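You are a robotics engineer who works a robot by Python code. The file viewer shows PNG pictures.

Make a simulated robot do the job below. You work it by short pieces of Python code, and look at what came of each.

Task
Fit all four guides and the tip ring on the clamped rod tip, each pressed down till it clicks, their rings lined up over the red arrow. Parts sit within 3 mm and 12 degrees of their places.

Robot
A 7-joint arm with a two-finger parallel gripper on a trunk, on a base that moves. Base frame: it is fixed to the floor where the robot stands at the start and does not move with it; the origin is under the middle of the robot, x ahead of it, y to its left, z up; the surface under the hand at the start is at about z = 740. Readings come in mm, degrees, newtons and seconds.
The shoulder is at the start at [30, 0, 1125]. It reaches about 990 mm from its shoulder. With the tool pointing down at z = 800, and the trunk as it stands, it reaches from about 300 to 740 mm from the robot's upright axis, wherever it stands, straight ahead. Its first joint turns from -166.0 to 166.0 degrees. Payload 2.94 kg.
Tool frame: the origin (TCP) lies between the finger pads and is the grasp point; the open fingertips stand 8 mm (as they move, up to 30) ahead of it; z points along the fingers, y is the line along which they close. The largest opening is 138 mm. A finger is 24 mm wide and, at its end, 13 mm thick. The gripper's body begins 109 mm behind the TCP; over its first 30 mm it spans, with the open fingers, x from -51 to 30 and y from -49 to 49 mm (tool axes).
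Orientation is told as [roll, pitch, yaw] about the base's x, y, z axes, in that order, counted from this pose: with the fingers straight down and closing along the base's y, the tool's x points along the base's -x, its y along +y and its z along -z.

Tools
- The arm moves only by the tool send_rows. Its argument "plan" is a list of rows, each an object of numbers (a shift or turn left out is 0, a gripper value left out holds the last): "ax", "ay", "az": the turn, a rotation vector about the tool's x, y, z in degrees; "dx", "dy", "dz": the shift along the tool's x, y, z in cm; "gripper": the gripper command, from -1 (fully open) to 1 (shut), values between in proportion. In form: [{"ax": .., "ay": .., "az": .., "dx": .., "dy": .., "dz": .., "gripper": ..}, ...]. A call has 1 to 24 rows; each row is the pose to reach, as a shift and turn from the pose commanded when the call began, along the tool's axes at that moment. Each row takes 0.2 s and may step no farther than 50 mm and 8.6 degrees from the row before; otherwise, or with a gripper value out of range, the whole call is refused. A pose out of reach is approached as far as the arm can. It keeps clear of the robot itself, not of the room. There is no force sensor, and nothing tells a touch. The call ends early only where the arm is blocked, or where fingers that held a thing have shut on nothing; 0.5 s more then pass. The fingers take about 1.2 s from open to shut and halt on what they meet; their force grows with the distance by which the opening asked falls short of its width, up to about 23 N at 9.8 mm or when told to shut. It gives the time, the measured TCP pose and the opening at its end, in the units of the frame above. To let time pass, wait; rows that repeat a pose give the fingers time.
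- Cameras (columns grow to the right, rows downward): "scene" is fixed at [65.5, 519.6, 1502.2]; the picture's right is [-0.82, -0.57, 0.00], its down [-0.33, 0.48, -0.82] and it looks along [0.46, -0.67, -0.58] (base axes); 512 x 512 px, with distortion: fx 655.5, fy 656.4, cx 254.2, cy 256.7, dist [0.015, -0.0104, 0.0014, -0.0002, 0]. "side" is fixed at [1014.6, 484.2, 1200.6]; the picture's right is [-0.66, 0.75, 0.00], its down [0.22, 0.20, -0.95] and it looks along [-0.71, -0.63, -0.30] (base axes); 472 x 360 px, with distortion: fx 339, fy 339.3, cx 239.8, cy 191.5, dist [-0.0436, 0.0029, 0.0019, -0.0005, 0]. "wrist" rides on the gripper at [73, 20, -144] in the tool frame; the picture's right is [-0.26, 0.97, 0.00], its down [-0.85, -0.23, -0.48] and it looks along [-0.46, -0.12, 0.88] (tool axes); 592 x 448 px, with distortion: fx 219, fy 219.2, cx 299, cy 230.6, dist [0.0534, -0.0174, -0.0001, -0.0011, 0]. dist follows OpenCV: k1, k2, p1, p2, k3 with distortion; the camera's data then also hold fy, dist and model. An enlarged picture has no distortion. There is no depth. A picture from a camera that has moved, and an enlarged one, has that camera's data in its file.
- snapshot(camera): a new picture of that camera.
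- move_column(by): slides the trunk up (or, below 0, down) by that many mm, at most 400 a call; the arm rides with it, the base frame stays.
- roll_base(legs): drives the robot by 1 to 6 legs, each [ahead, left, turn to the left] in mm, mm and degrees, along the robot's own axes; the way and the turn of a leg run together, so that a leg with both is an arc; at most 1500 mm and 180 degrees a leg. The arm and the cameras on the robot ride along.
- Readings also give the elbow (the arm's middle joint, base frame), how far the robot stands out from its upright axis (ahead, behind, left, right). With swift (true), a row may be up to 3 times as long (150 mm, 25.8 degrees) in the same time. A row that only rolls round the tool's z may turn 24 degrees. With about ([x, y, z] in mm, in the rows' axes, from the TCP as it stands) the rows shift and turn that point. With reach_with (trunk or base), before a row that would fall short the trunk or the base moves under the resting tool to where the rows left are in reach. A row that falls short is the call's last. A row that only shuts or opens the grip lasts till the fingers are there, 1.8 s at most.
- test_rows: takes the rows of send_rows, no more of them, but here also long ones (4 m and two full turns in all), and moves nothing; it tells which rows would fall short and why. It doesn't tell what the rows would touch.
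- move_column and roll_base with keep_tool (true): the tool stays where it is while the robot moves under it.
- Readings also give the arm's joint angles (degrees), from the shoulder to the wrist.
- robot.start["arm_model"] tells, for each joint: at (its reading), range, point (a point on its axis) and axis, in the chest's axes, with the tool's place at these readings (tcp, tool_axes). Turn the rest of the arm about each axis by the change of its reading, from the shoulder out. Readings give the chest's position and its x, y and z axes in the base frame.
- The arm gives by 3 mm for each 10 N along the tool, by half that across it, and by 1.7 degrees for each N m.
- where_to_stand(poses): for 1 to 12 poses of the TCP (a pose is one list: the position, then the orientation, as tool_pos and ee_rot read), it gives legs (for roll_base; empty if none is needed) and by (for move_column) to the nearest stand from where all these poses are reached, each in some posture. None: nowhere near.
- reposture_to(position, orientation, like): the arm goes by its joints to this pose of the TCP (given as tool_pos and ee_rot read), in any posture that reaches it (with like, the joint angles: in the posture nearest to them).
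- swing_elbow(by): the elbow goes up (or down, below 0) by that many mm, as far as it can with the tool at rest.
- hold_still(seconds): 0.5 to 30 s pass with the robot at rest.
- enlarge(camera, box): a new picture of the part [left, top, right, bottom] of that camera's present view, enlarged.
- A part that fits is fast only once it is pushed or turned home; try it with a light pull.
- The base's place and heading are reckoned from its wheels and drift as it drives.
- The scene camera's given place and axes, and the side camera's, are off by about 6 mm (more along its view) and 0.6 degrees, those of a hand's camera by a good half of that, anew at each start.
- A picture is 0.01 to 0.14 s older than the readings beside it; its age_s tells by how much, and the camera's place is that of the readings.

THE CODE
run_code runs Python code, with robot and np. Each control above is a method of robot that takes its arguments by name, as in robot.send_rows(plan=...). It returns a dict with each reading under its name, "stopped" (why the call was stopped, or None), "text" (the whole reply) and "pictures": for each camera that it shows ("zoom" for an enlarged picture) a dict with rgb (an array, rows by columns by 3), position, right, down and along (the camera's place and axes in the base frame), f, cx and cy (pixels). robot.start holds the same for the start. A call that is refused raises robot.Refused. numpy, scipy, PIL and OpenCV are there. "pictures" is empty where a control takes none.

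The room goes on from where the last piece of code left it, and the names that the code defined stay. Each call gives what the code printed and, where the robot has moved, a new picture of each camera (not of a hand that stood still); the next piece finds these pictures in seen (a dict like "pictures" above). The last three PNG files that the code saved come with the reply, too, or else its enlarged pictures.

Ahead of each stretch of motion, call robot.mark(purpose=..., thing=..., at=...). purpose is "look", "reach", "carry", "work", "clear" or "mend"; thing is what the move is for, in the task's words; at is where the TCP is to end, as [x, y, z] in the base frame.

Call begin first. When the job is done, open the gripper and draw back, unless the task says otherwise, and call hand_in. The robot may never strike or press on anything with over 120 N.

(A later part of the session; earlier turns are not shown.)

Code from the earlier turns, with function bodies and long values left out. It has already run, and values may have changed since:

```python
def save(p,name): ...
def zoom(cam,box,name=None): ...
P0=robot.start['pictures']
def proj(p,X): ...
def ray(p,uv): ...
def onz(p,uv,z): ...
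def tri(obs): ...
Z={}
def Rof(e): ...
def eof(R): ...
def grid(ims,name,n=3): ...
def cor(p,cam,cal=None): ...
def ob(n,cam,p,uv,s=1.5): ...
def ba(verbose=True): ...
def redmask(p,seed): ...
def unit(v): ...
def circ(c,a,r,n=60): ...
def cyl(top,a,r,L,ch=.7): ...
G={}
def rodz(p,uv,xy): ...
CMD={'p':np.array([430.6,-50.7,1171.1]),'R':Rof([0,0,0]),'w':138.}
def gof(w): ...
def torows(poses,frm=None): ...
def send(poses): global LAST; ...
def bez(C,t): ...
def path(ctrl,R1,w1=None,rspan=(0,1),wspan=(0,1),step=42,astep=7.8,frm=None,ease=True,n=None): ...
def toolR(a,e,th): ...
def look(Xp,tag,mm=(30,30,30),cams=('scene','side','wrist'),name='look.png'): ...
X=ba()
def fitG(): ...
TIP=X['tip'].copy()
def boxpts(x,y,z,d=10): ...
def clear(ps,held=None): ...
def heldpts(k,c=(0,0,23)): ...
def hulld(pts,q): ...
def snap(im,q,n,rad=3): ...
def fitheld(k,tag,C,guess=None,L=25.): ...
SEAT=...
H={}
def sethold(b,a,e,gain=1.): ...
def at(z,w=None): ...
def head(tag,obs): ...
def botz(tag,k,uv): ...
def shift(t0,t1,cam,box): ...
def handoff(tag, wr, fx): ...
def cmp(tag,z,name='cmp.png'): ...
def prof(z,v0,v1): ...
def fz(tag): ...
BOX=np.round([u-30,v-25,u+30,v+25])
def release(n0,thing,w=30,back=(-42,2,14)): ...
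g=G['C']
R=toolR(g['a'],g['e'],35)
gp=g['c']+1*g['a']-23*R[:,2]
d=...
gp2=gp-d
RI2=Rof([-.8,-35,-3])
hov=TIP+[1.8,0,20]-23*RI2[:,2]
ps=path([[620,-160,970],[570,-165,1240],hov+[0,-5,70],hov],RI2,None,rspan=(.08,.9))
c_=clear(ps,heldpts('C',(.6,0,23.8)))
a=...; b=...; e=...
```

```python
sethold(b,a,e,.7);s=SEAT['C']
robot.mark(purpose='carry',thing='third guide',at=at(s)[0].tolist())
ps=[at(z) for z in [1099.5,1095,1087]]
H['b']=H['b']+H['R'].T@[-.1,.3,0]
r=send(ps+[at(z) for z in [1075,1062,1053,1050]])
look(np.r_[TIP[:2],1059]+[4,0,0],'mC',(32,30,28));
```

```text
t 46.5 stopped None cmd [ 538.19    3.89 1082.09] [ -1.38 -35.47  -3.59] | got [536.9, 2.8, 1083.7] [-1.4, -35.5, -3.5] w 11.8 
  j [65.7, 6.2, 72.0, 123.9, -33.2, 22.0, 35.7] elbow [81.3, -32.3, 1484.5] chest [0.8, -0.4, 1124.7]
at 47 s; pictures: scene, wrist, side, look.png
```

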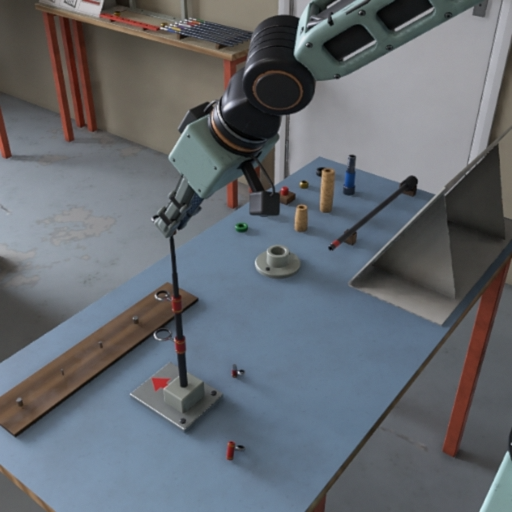

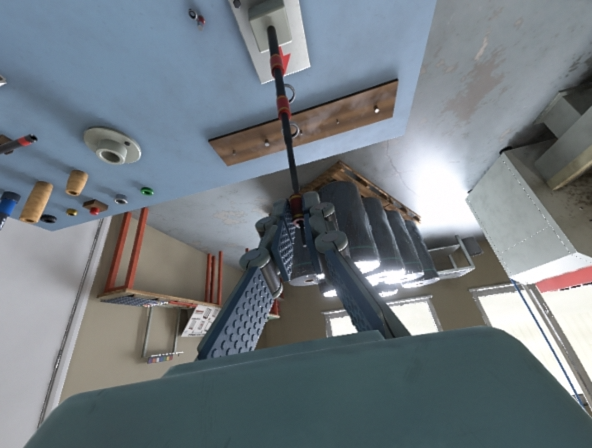

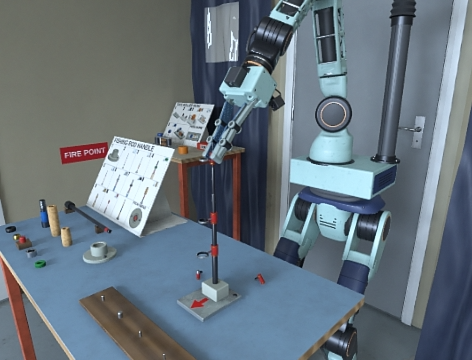

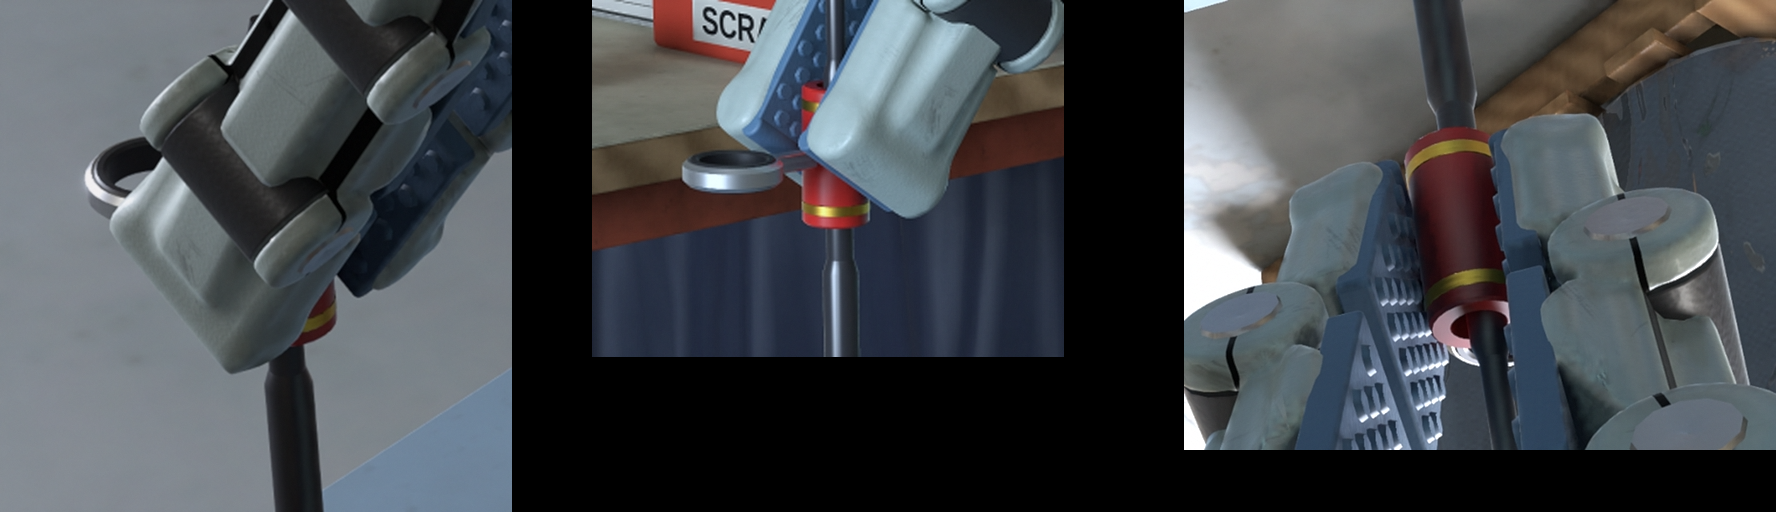

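```python
zb=botz('mC','C',229.5);print('bottom',zb)
H['b']=H['b']+H['R'].T@[-.25,-.8,zb-1050]
robot.mark(purpose='work',thing='third guide',at=at(s-3.5)[0].tolist())
r=send([at(z) for z in [1046,1039,1029,1016,1003,s+7,s+2.5,s-1.2,s-3.5]])
C_=np.r_[TIP[:2],s+10]+[6,0,0]
look(C_,'sC',(34,34,28));cmp('sC',960)
```

```text
bottom 1050.4233047721118
t 48.7 stopped None cmd [ 538.44    4.69 1015.92] [ -1.38 -35.47  -3.59] | got [537.3, 5.2, 1021.3] [-1.4, -36.0, -3.4] w 11.8 
  j [40.8, 12.4, 48.0, 128.7, -66.4, 16.1, 68.2] elbow [124.3, -45.3, 1470.4] chest [-0.5, -0.2, 1124.1]
at 49 s; pictures: scene, wrist, side, look.png, cmp.png
```

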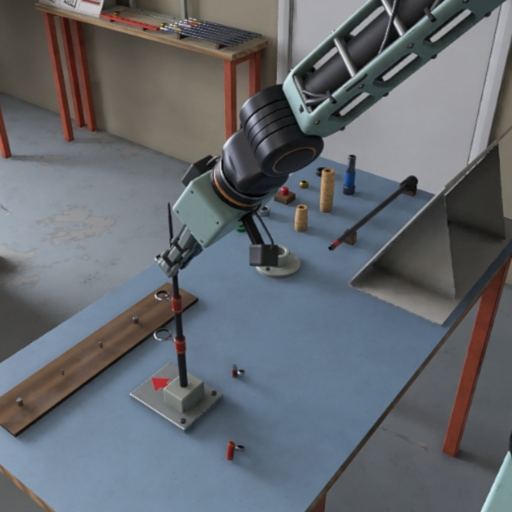

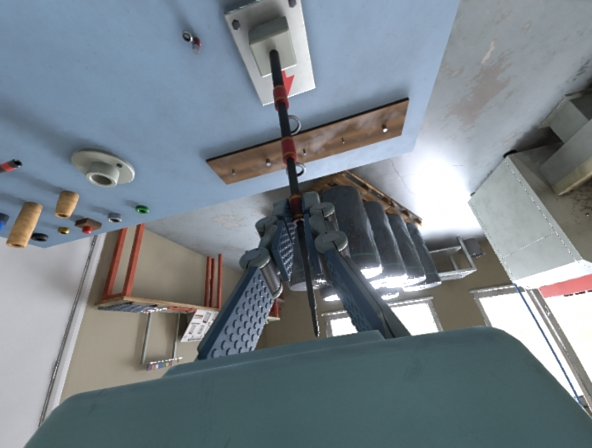

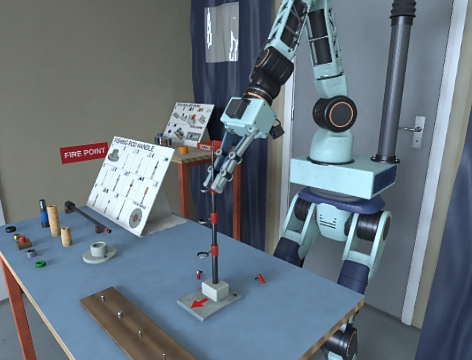

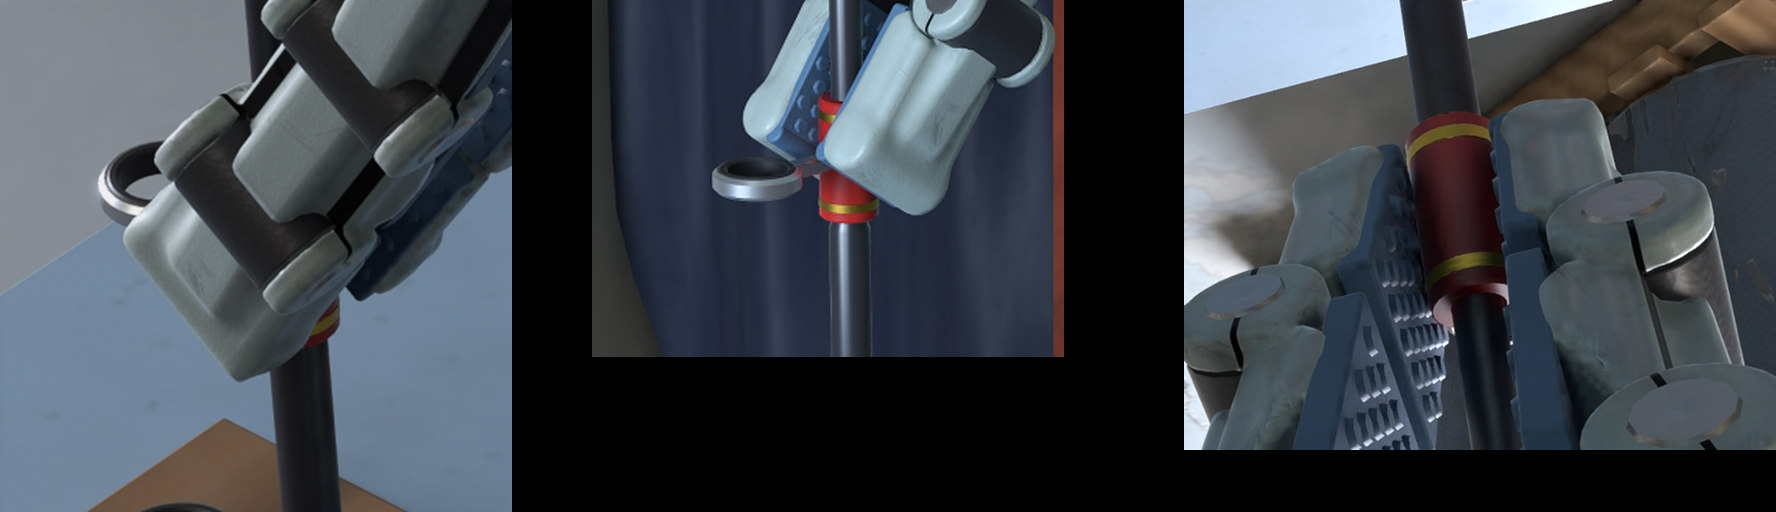

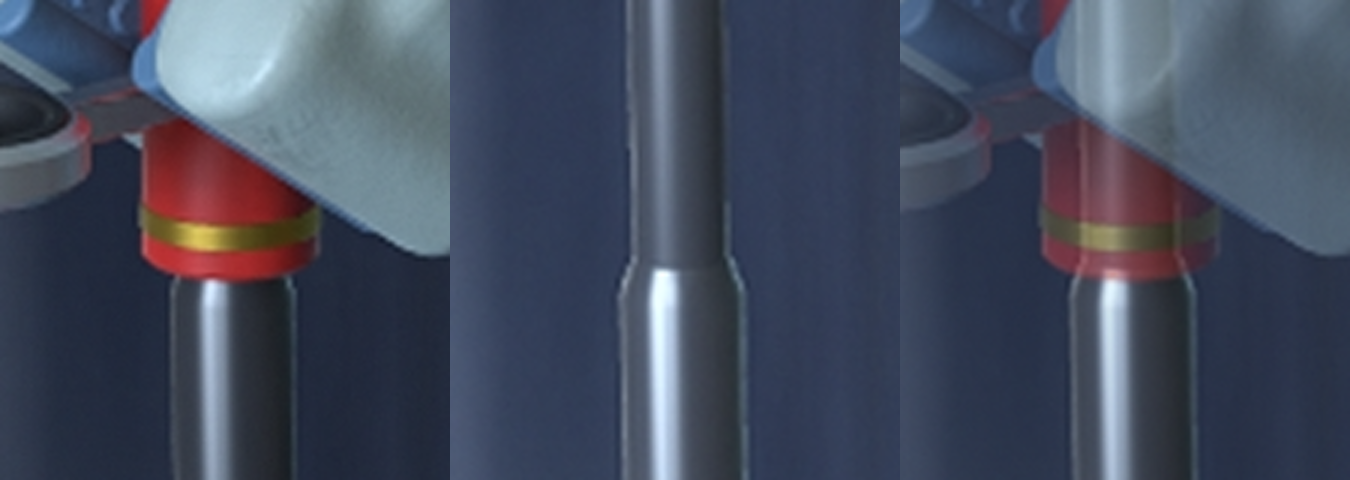

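```python
zb=botz('sC','C',223);print(zb,s);n0=zb-1.
robot.mark(purpose='work',thing='third guide',at=at(n0+1.2)[0].tolist())
r=send([at(n0+z) for z in [-1.2,.8,1.1,1.2]])
look(C_,'pC',(34,34,28))
print(shift('sC','pC','side',(112,150,215,210)),shift('sC','pC','scene',(90,135,150,215)))
```

```text
989.0977019178098 987.7510500078614
t 49.5 stopped None cmd [ 538.44    4.69 1020.97] [ -1.38 -35.47  -3.59] | got [537.5, 5.1, 1021.4] [-1.3, -35.4, -3.6] w 11.8 
  j [42.1, 12.5, 49.3, 128.3, -63.5, 16.6, 65.3] elbow [120.9, -47.2, 1468.6] chest [-0.8, 0.0, 1124.9]
[-0.69  1.08  0.99] [0.06 0.53 0.99]
at 50 s; pictures: scene, wrist, side, look.png
```

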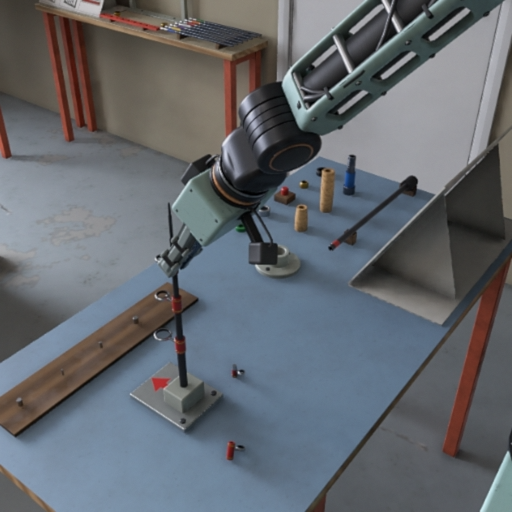

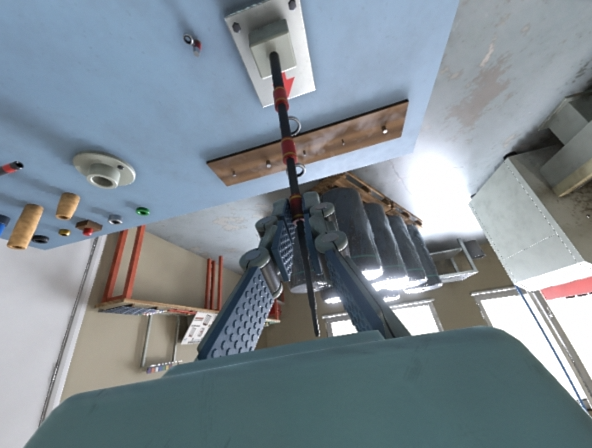

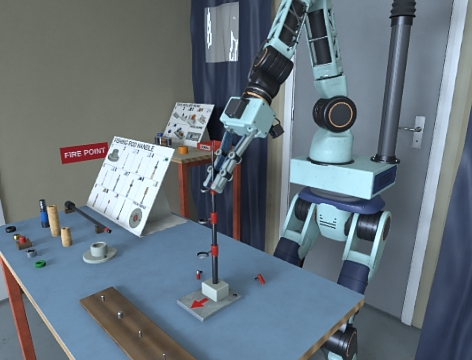

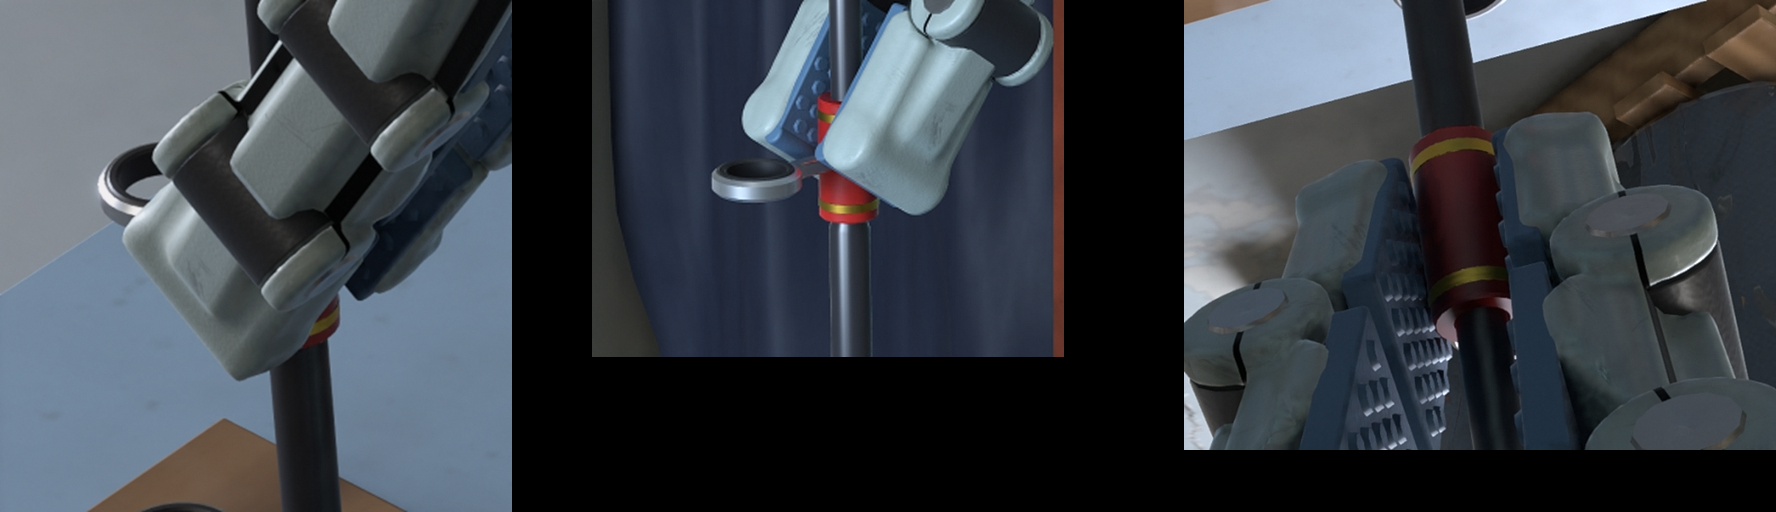

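```python
def letgo(n0,thing,w=28):
    global BOX
    u,v=proj(cor(P0['side'],'side'),CMD['p']-135*CMD['R'][:,2])[0];BOX=np.round([u-30,v-25,u+30,v+25]);fz('q0');z0=CMD['p'][2]
    q=at(n0-.6);robot.mark(purpose='clear',thing=thing,at=(q[0]+[-42,2,14]).tolist())
    r=send([q,(q[0],q[1],w)]);fz('q1')
    k=Z['side','q1']['f']/np.linalg.norm(CMD['p']-135*CMD['R'][:,2]-P0['side']['position']);sh=shift('q0','q1','side',(170,100,320,260))
    print('hand moved up',-sh[1]/k,'so the pull was',z0-q[0][2]-sh[1]/k,'mm',sh)
letgo(n0,'third guide')
look(C_,'rC',(34,34,28))
print(shift('sC','rC','side',(112,150,215,210)))
g=G['D'];R=toolR(g['a'],g['e'],35)
for up in (0,1,2,3):
  for w_ in (22,26):
    gp=g['c']+up*g['a']-23*R[:,2]
    F=np.array([[x,s_*y,z] for x in (-12,12) for s_ in (-1,1) for y,z in ((w_/2,30),(w_/2+9,29.5),(w_/2+13,25))]);print(up,w_,(F@R.T+gp)[:,2].min())
```

```text
t 50.2 stopped None cmd [ 538.44    4.69 1019.17] [ -1.38 -35.47  -3.59] | got [538.5, 4.7, 1019.6] [-1.3, -35.3, -3.5] w 27.5 
  j [41.6, 12.7, 48.8, 128.5, -64.4, 16.5, 66.2] elbow [122.4, -50.3, 1470.9] chest [-0.4, 0.2, 1125.0]
hand moved up -2.405250819169524 so the pull was -0.6052508191694557 mm [0.18 7.9  1.  ]
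[-0.91  1.68  0.93]
0 22 738.2425642753456
0 26 737.6697577404108
1 22 739.1037559558491
1 26 738.5309494209143
2 22 739.9649476363527
2 26 739.3921411014179
3 22 740.8261393168563
3 26 740.2533327819215
at 50 s; pictures: scene, wrist, side, look.png
```

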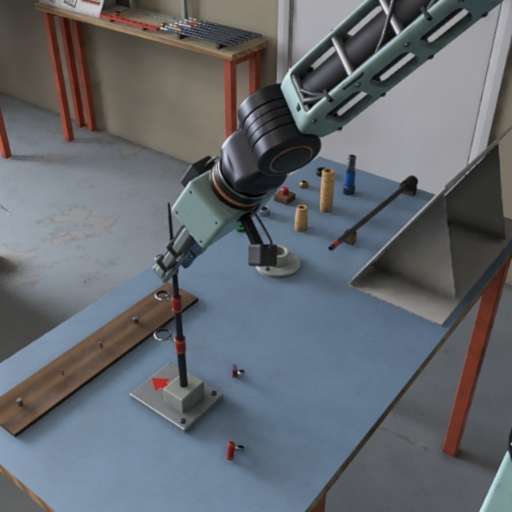

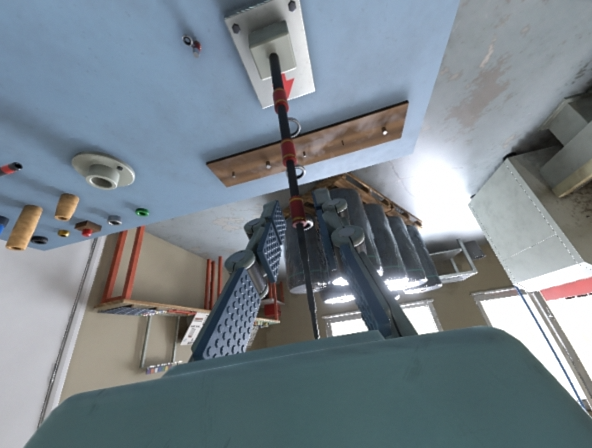

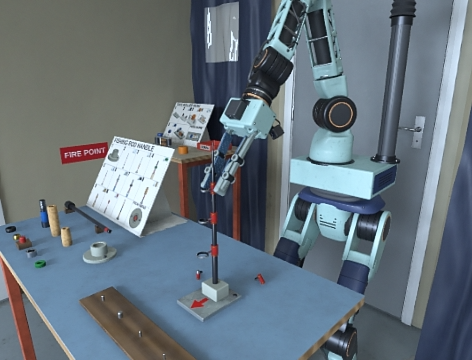

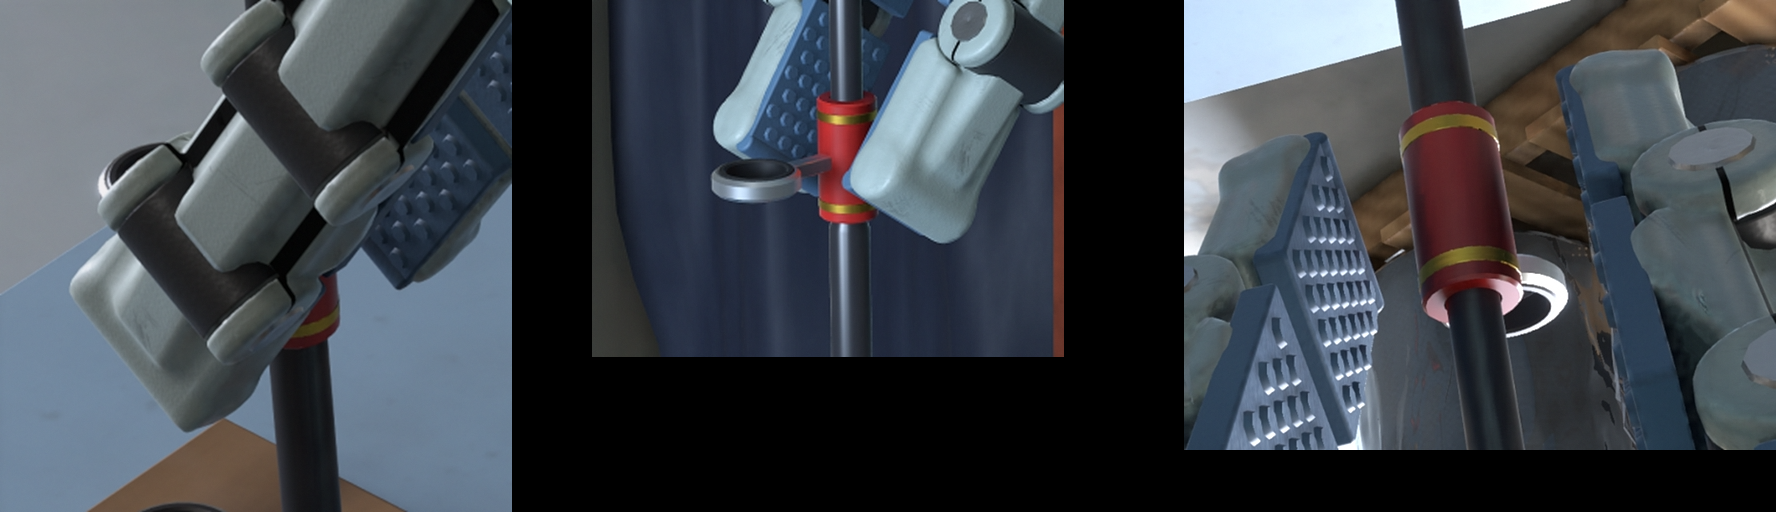

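```python
def state(tag,box,ref=None):
    Z['wrist','far'+tag]=zoom('wrist',[150,295,230,355]);fz('q'+tag);look(C_,tag,(34,34,28))
    if ref:
        k=Z['side','q'+tag]['f']/np.linalg.norm(CMD['p']-135*CMD['R'][:,2]-P0['side']['position'])
        print(tag,'part up mm',(-shift(ref,tag,'side',box)[1]/5.1).round(2),'hand body up mm',(-shift('q'+ref,'q'+tag,'side',(170,100,320,260))[1]/k).round(2),'far px',shift('far'+ref,'far'+tag,'wrist',(120,80,470,370)))
RB=(112,150,200,210)
state('c0',RB)
robot.mark(purpose='work',thing='third guide',at=(CMD['p']+[0,0,1.2]).tolist())
pn=CMD['p'].copy();Rn=CMD['R']
r=send([(pn,Rn,0)]);state('c1',RB,'c0')
r=send([(pn+[0,0,1.2],Rn,None)]);state('c2',RB,'c1')
r=robot.hold_still(seconds=.6);print(r['tool_pos'],r['ee_rot']);state('c3',RB,'c1')
```

```text
t 51.0 stopped None cmd [ 538.44    4.69 1019.17] [ -1.38 -35.47  -3.59] | got [537.6, 5.1, 1021.3] [-1.3, -35.3, -3.5] w 11.8 
  j [41.6, 12.7, 48.8, 128.5, -64.4, 16.5, 66.2] elbow [122.4, -50.3, 1470.9] chest [-0.4, 0.1, 1125.0]
c1 part up mm -0.01 hand body up mm 0.2 far px [ 3.03 -1.01  0.76]
t 51.4 stopped None cmd [ 538.44    4.69 1020.37] [ -1.38 -35.47  -3.59] | got [537.7, 5.1, 1021.3] [-1.3, -35.3, -3.6] w 11.8 
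  j [41.8, 12.8, 49.1, 128.3, -63.8, 16.7, 65.5] elbow [123.1, -48.6, 1468.2] chest [-0.4, 0.0, 1125.0]
c2 part up mm -0.06 hand body up mm 0.18 far px [1.01 4.54 0.97]
[537.7, 5.1, 1021.3] [-1.3, -35.4, -3.6]
c3 part up mm -0.07 hand body up mm 0.09 far px [1.   2.95 0.99]
at 52 s; pictures: scene, wrist, side, look.png
```

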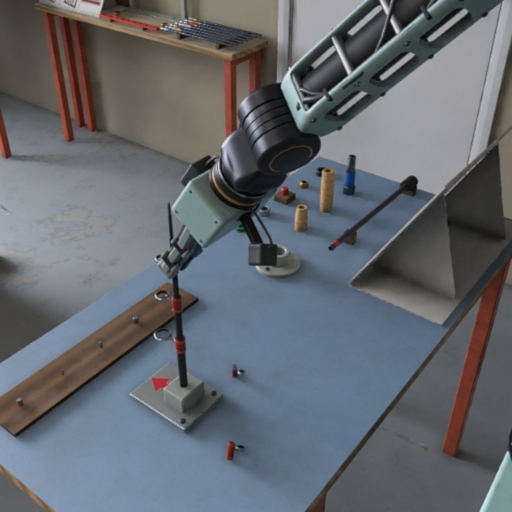

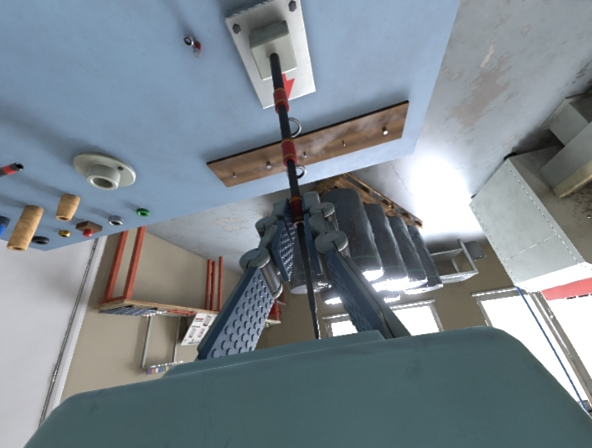

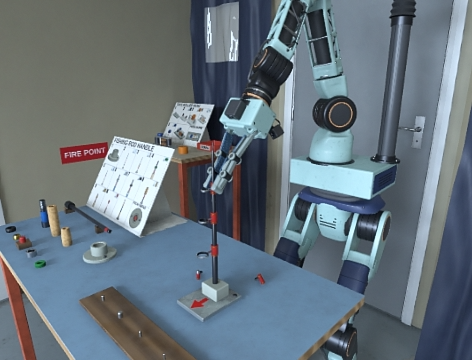

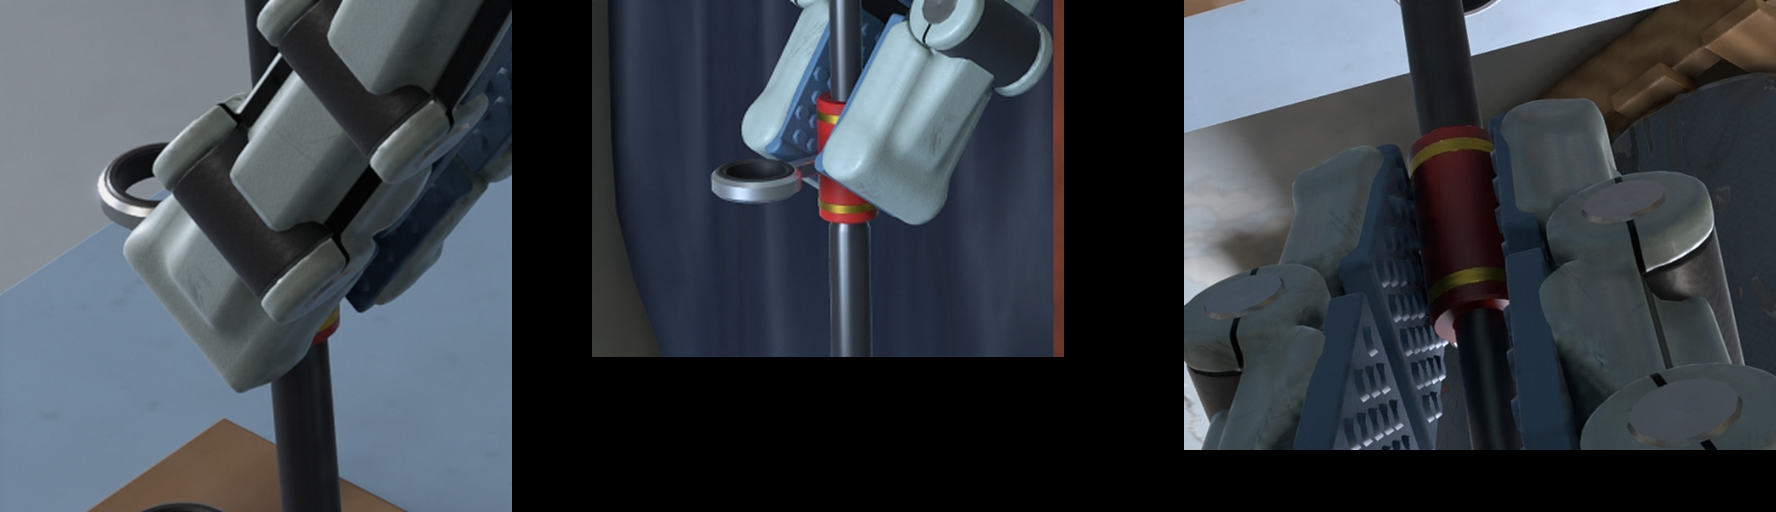

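```python
PD=np.array([-.28,0.015,1.])
robot.mark(purpose='work',thing='third guide',at=(pn-9*PD).tolist())
r=send([(pn+z*PD,Rn,None) for z in (-2,-5,-7.5,-8.7,-9)]);state('c4',RB,'c1')
print('band',shift('c1','c4','side',(222,200,280,228)))
```

```text
t 53.2 stopped None cmd [ 540.96    4.56 1010.17] [ -1.38 -35.47  -3.59] | got [536.3, 4.0, 1018.7] [-1.4, -36.0, -3.5] w 11.8 
  j [39.5, 12.8, 46.7, 128.7, -68.0, 16.0, 69.7] elbow [126.1, -47.3, 1474.5] chest [-2.6, -0.1, 1124.2]
c4 part up mm -0.09 hand body up mm -1.23 far px [  0.91 -20.78   0.94]
band [-0.2   0.27  0.98]
at 53 s; pictures: scene, wrist, side, look.png
```

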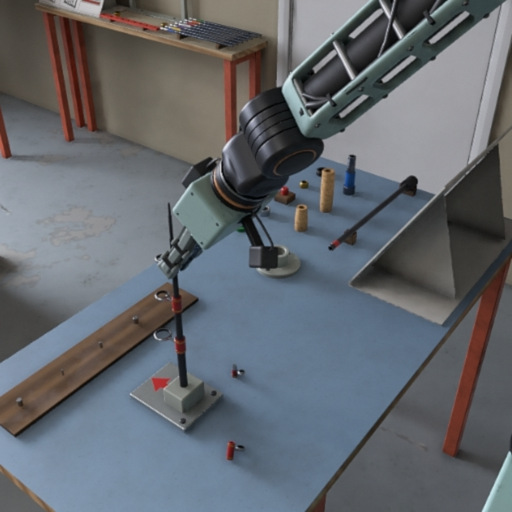

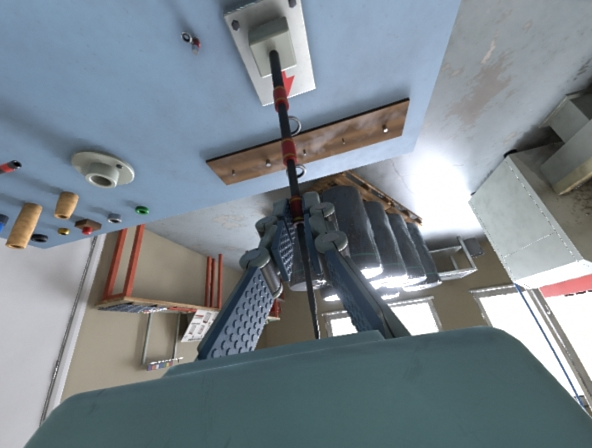

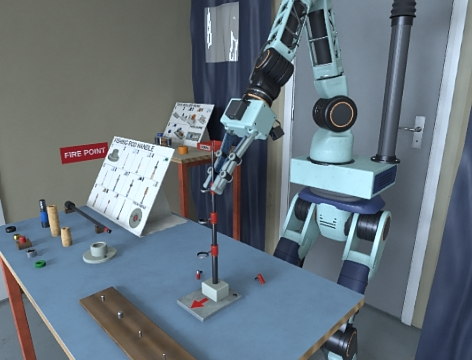

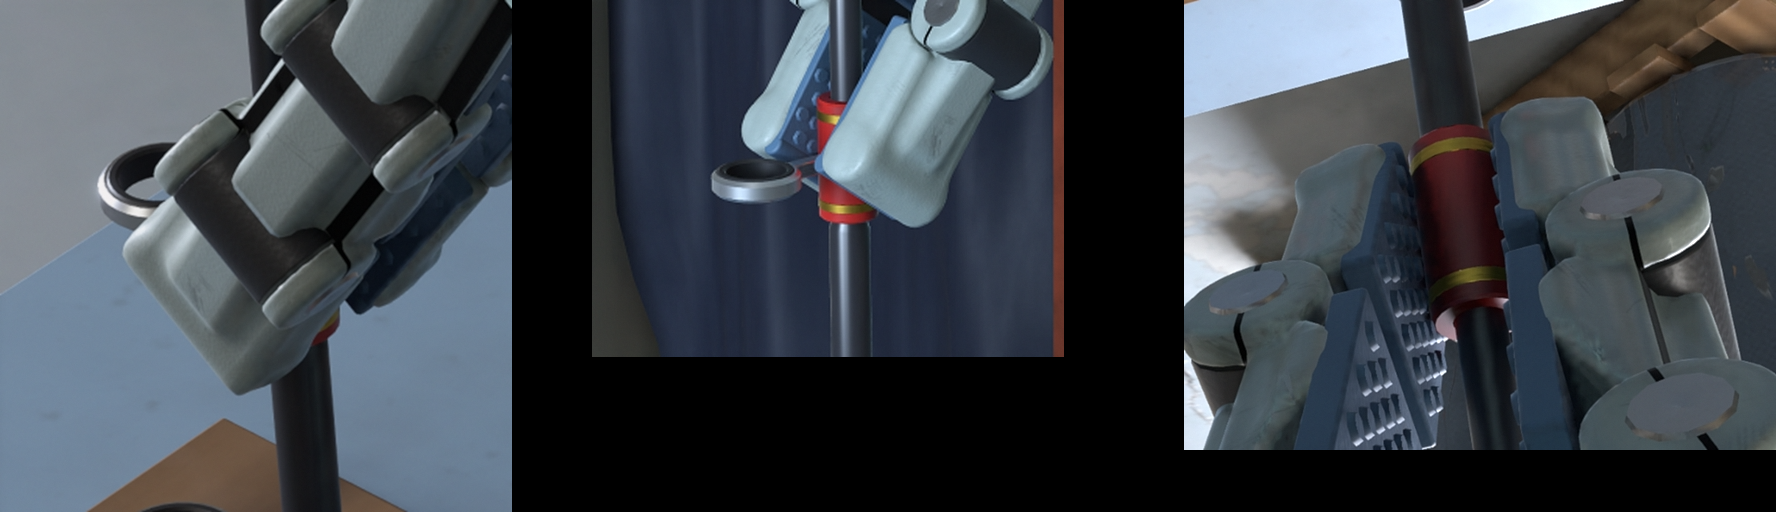

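```python
robot.mark(purpose='work',thing='third guide',at=(pn+3*PD).tolist())
r=send([(pn+z*PD,Rn,None) for z in (-4,0,1.2,1.4,1.5,1.6)]);state('c5',RB,'c1')
if -shift('c1','c5','side',RB)[1]/5.1<.3:
    r=send([(pn+z*PD,Rn,None) for z in (2.3,2.5,2.6)]);state('c6',RB,'c1')
```

```text
t 54.7 stopped None cmd [ 537.99    4.72 1020.77] [ -1.38 -35.47  -3.59] | got [536.5, 3.3, 1021.0] [-1.3, -35.4, -3.5] w 11.8 
  j [41.7, 12.3, 48.8, 128.5, -63.4, 16.3, 65.2] elbow [122.5, -47.7, 1470.3] chest [1.5, -0.9, 1124.8]
c5 part up mm 2.39 hand body up mm 1.82 far px [-1.08 -2.8   0.98]
at 55 s; pictures: scene, wrist, side, look.png
```

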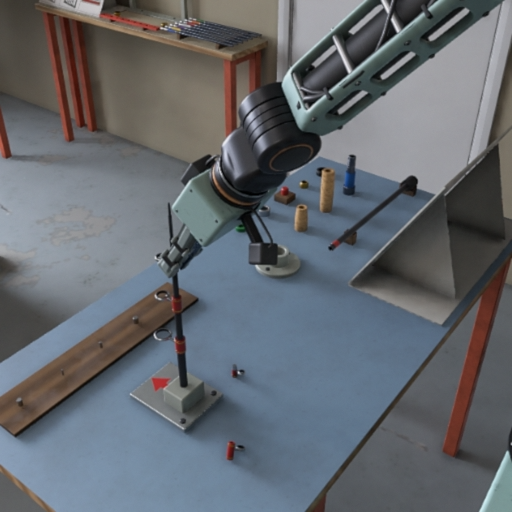

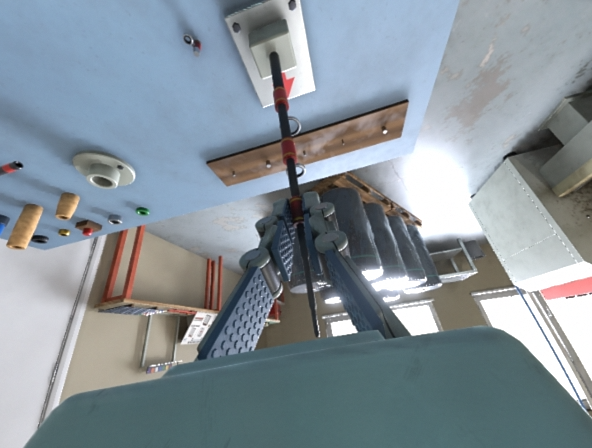

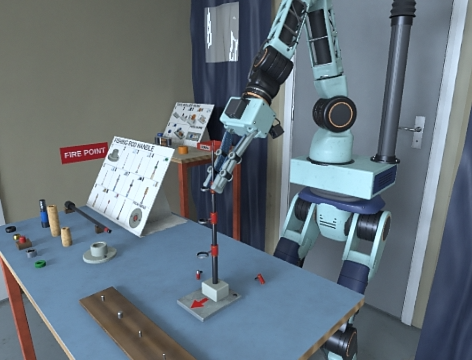

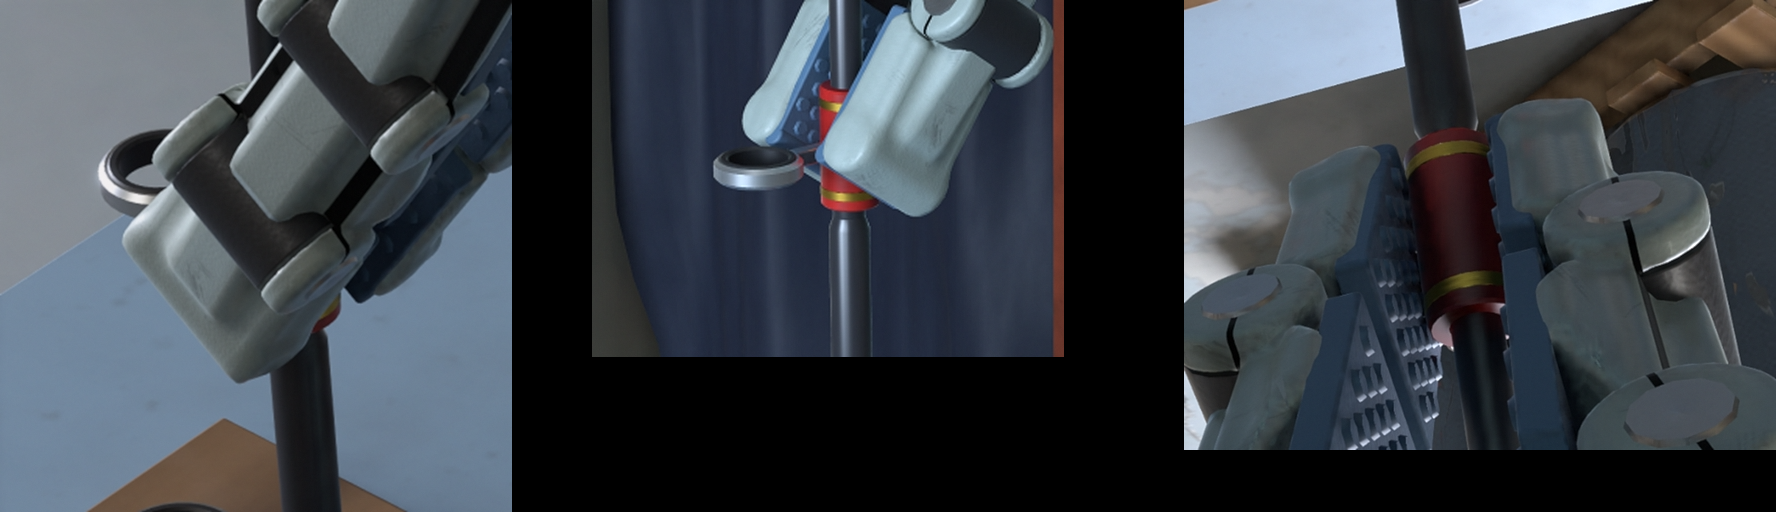

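```python
pn=pn+[-.2,0,-.75]
robot.mark(purpose='work',thing='third guide',at=(pn-4.5*PD).tolist())
r=send([(pn+[0,0,z],Rn,None) for z in (12,21,12,4,0)]+[(pn+z*PD,Rn,None) for z in (-3,-4.5)]);state('c7',RB,'c1')
robot.mark(purpose='work',thing='third guide',at=(pn+PD).tolist())
r=send([(pn+z*PD,Rn,None) for z in (-1.5,.4,.8,.9,.95)]);state('c8',RB,'c1')
```

```text
t 56.3 stopped None cmd [ 539.5     4.62 1013.92] [ -1.38 -35.47  -3.59] | got [537.8, 4.3, 1019.5] [-1.3, -35.6, -3.6] w 11.8 
  j [39.4, 12.7, 46.5, 128.5, -65.7, 16.0, 67.6] elbow [126.0, -45.9, 1468.9] chest [-2.0, -1.6, 1124.5]
c7 part up mm -0.01 hand body up mm -1.04 far px [-0.12 -7.11  0.98]
t 57.4 stopped None cmd [ 537.97    4.71 1019.37] [ -1.38 -35.47  -3.59] | got [537.9, 4.2, 1019.6] [-1.1, -35.3, -3.7] w 11.8 
  j [40.4, 12.4, 47.3, 128.5, -63.6, 16.0, 65.6] elbow [124.2, -44.6, 1470.8] chest [0.9, -0.3, 1123.8]
c8 part up mm -0.12 hand body up mm -0.62 far px [1.02 2.23 0.99]
at 57 s; pictures: scene, wrist, side, look.png
```

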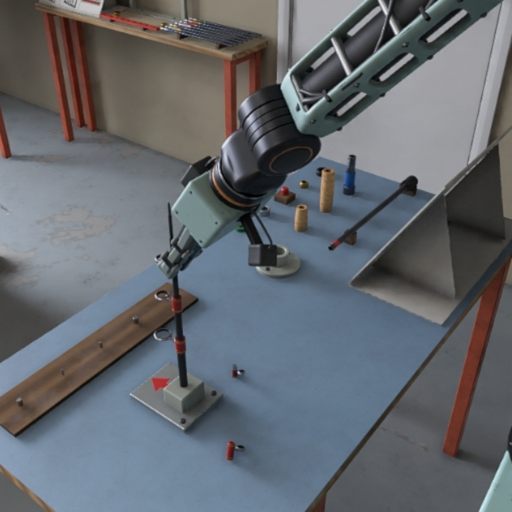

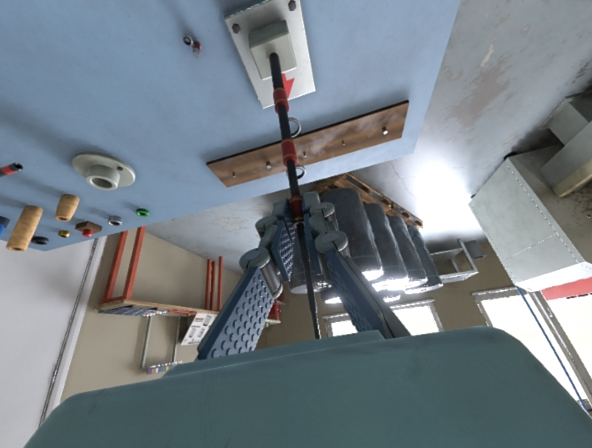

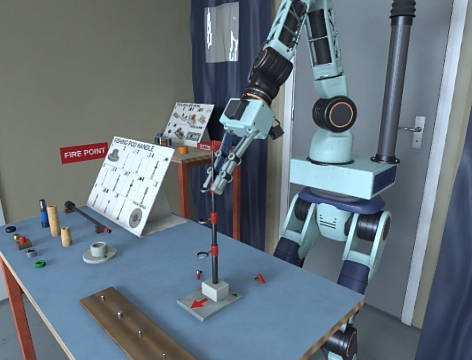

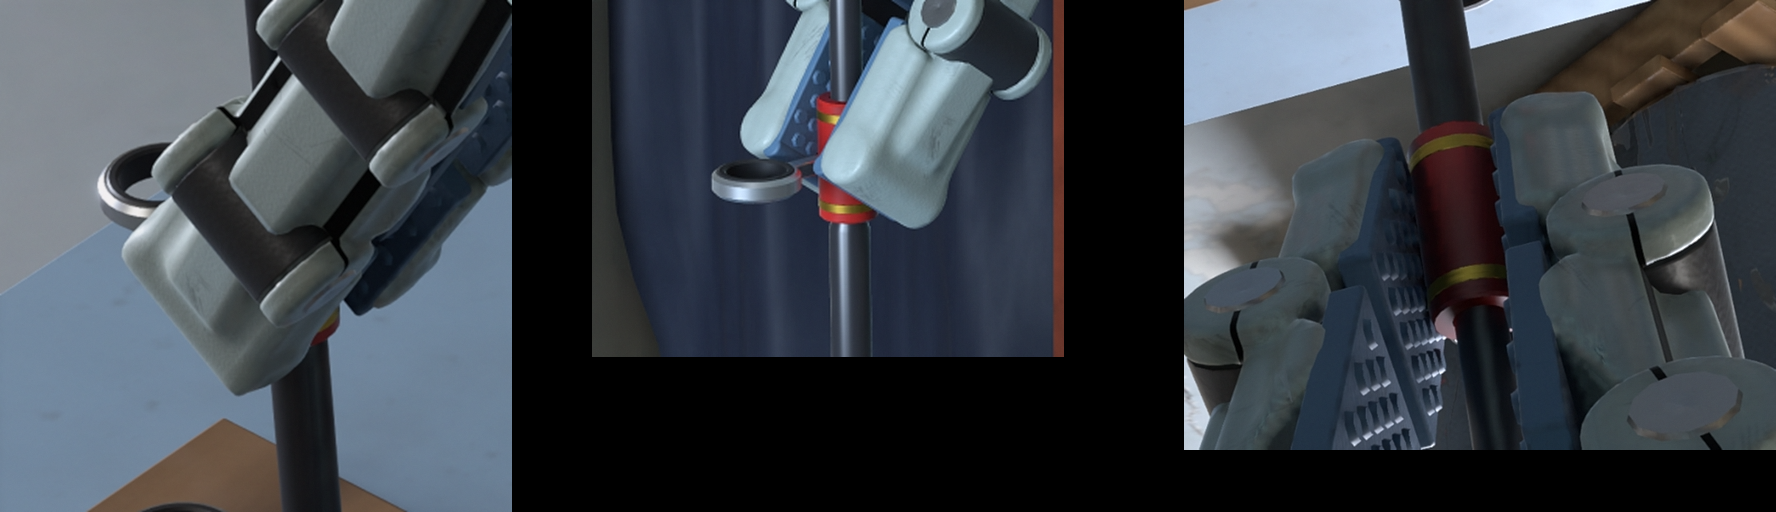

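```python
q=pn-.5*PD
robot.mark(purpose='clear',thing='third guide',at=(q+[-42,2,14]).tolist())
r=send([(q,Rn,None),(q,Rn,26),(q+[-14,.7,5],Rn,26),(q+[-42,2,14],Rn,26)])
look(C_,'rC2',(34,34),('scene','side'));print(shift('c7','rC2','side',RB))
g=G['D']
def low(gp,R,w_):
    F=np.array([[x,s_*y,z] for x in (-12,12) for s_ in (-1,1) for y,z in ((w_/2,30),(w_/2+8,28.5),(w_/2+13,24))]);return (F@R.T+gp)[:,2].min()
for th in (40,45):
  R=toolR(g['a'],g['e'],th)
  for up in (3,4,5):
    gp=g['c']+up*g['a']-23*R[:,2];print(th,up,low(gp,R,22),clear([(gp,R,0)]*2)[1],eof(R))
R=toolR(g['a'],g['e'],44);gp=g['c']+4.2*g['a']-23*R[:,2];pre=gp-4*R[:,2]
ps=path([CMD['p']+[-22,50,0],[485,115,960],pre-110*R[:,2],pre],R,22,rspan=(.03,.85),step=38)
print(len(ps),clear(ps),np.array([np.r_[p[0],p[0]-272*p[1][:,2]] for p in ps]))
print(robot.test_rows(plan=torows(ps))['text'])
```

```text
t 58.8 stopped None cmd [ 496.38    6.68 1031.92] [ -1.38 -35.47  -3.59] | got [494.9, 7.4, 1031.9] [-1.6, -35.7, -3.5] w 25.3 
  j [48.5, 2.0, 53.8, 135.3, -45.0, 11.4, 50.6] elbow [72.1, -7.6, 1483.1] chest [0.7, -0.4, 1123.9]
[-0.22  0.26  0.94]
40 3 741.167690723928 29 [-17.12 -13.41 -95.97]
40 4 742.0288824044314 29 [-17.12 -13.41 -95.97]
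40 5 742.890074084935 28 [-17.12 -13.41 -95.97]
45 3 740.3366338895611 45 [-17.54 -18.18 -94.42]
45 4 741.1978255700645 45 [-17.54 -18.18 -94.42]
45 5 742.0590172505681 44 [-17.54 -18.18 -94.42]
16 [26, 33, 43, 54, 64, 72, 78, 81, 78, 75, 72, 66, 58, 49, 44, 42] [[ 491.46   19.69 1030.19  337.12   41.15 1253.13]
 [ 486.91   36.51 1023.03  344.35   75.85 1251.31]
 [ 484.04   51.22 1011.6   355.66  106.72 1244.88]
 [ 482.15   63.13  997.09  370.08  132.76 1234.95]
 [ 480.68   71.97  980.47  386.78  153.46 1222.39]
 [ 479.25   77.77  962.56  405.02  168.64 1207.95]
 [ 477.6    80.81  943.99  424.2   178.39 1192.21]
 [ 475.56   81.5   925.22  443.78  183.02 1175.56]
 [ 473.08   80.3   906.53  463.29  182.9  1158.25]
 [ 470.1    77.64  888.06  482.3   178.45 1140.39]
 [ 466.62   73.9   869.86  500.4   170.09 1122.03]
 [ 462.66   69.42  851.93  517.21  158.22 1103.17]
 [ 458.2    64.47  834.24  532.36  143.27 1083.79]
 [ 451.8    57.79  811.79  539.42  127.65 1059.63]
 [ 444.59   51.13  789.4   532.21  120.99 1037.24]
 [ 441.38   48.47  780.14  529.    118.33 1027.98]]
every row is in reach
at 59 s; pictures: scene, wrist, side, look.png
```

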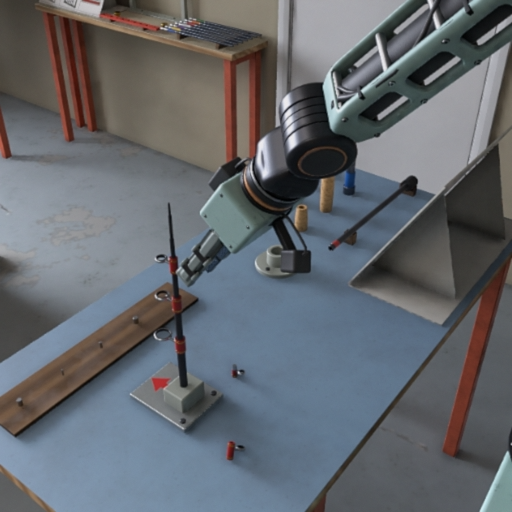

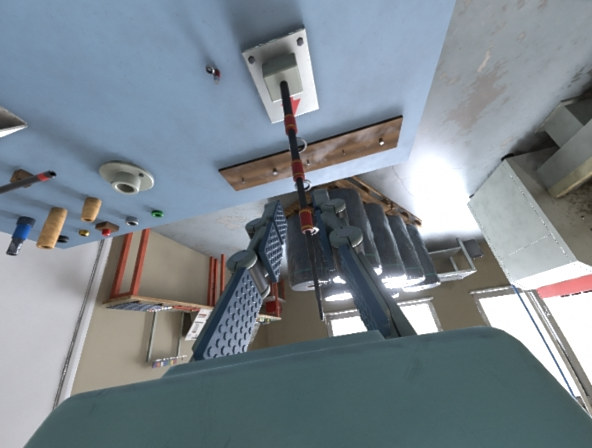

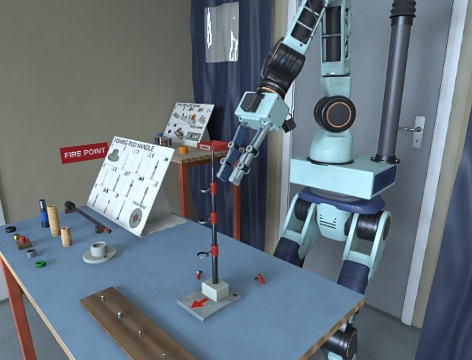

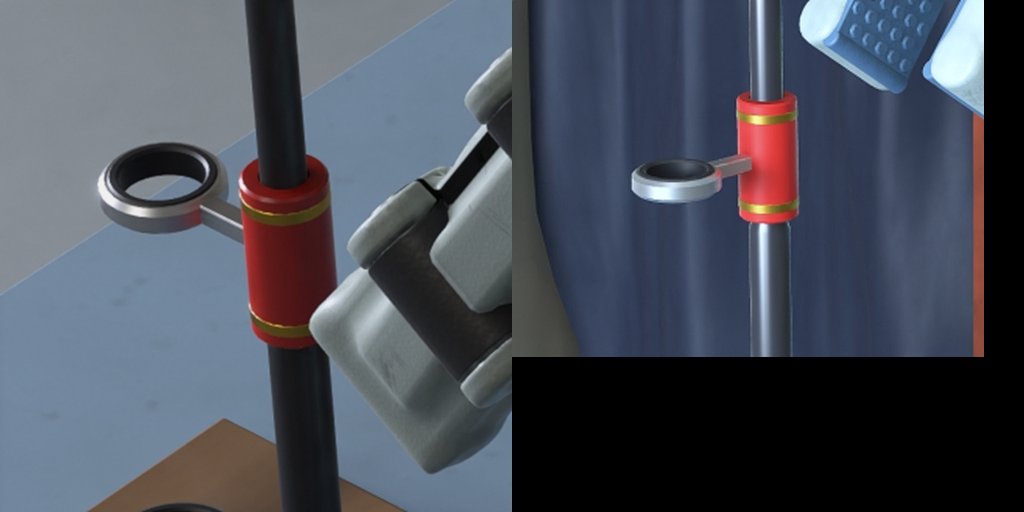

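```python
robot.mark(purpose='reach',thing='fourth guide',at=gp.tolist())
r=send(ps)
look(g['c']+[0,0,5],'preD',(35,35,30));
```

```text
t 62.3 stopped None cmd [441.38  48.47 780.14] [-17.45 -17.23 -94.73] | got [439.9, 48.1, 780.5] [-17.6, -17.1, -95.0] w 22.6 
  j [11.9, 59.6, 34.4, 97.2, -44.5, 63.8, 143.7] elbow [352.2, -46.1, 1284.1] chest [1.5, -0.5, 1124.6]
at 62 s; pictures: scene, wrist, side, look.png
```

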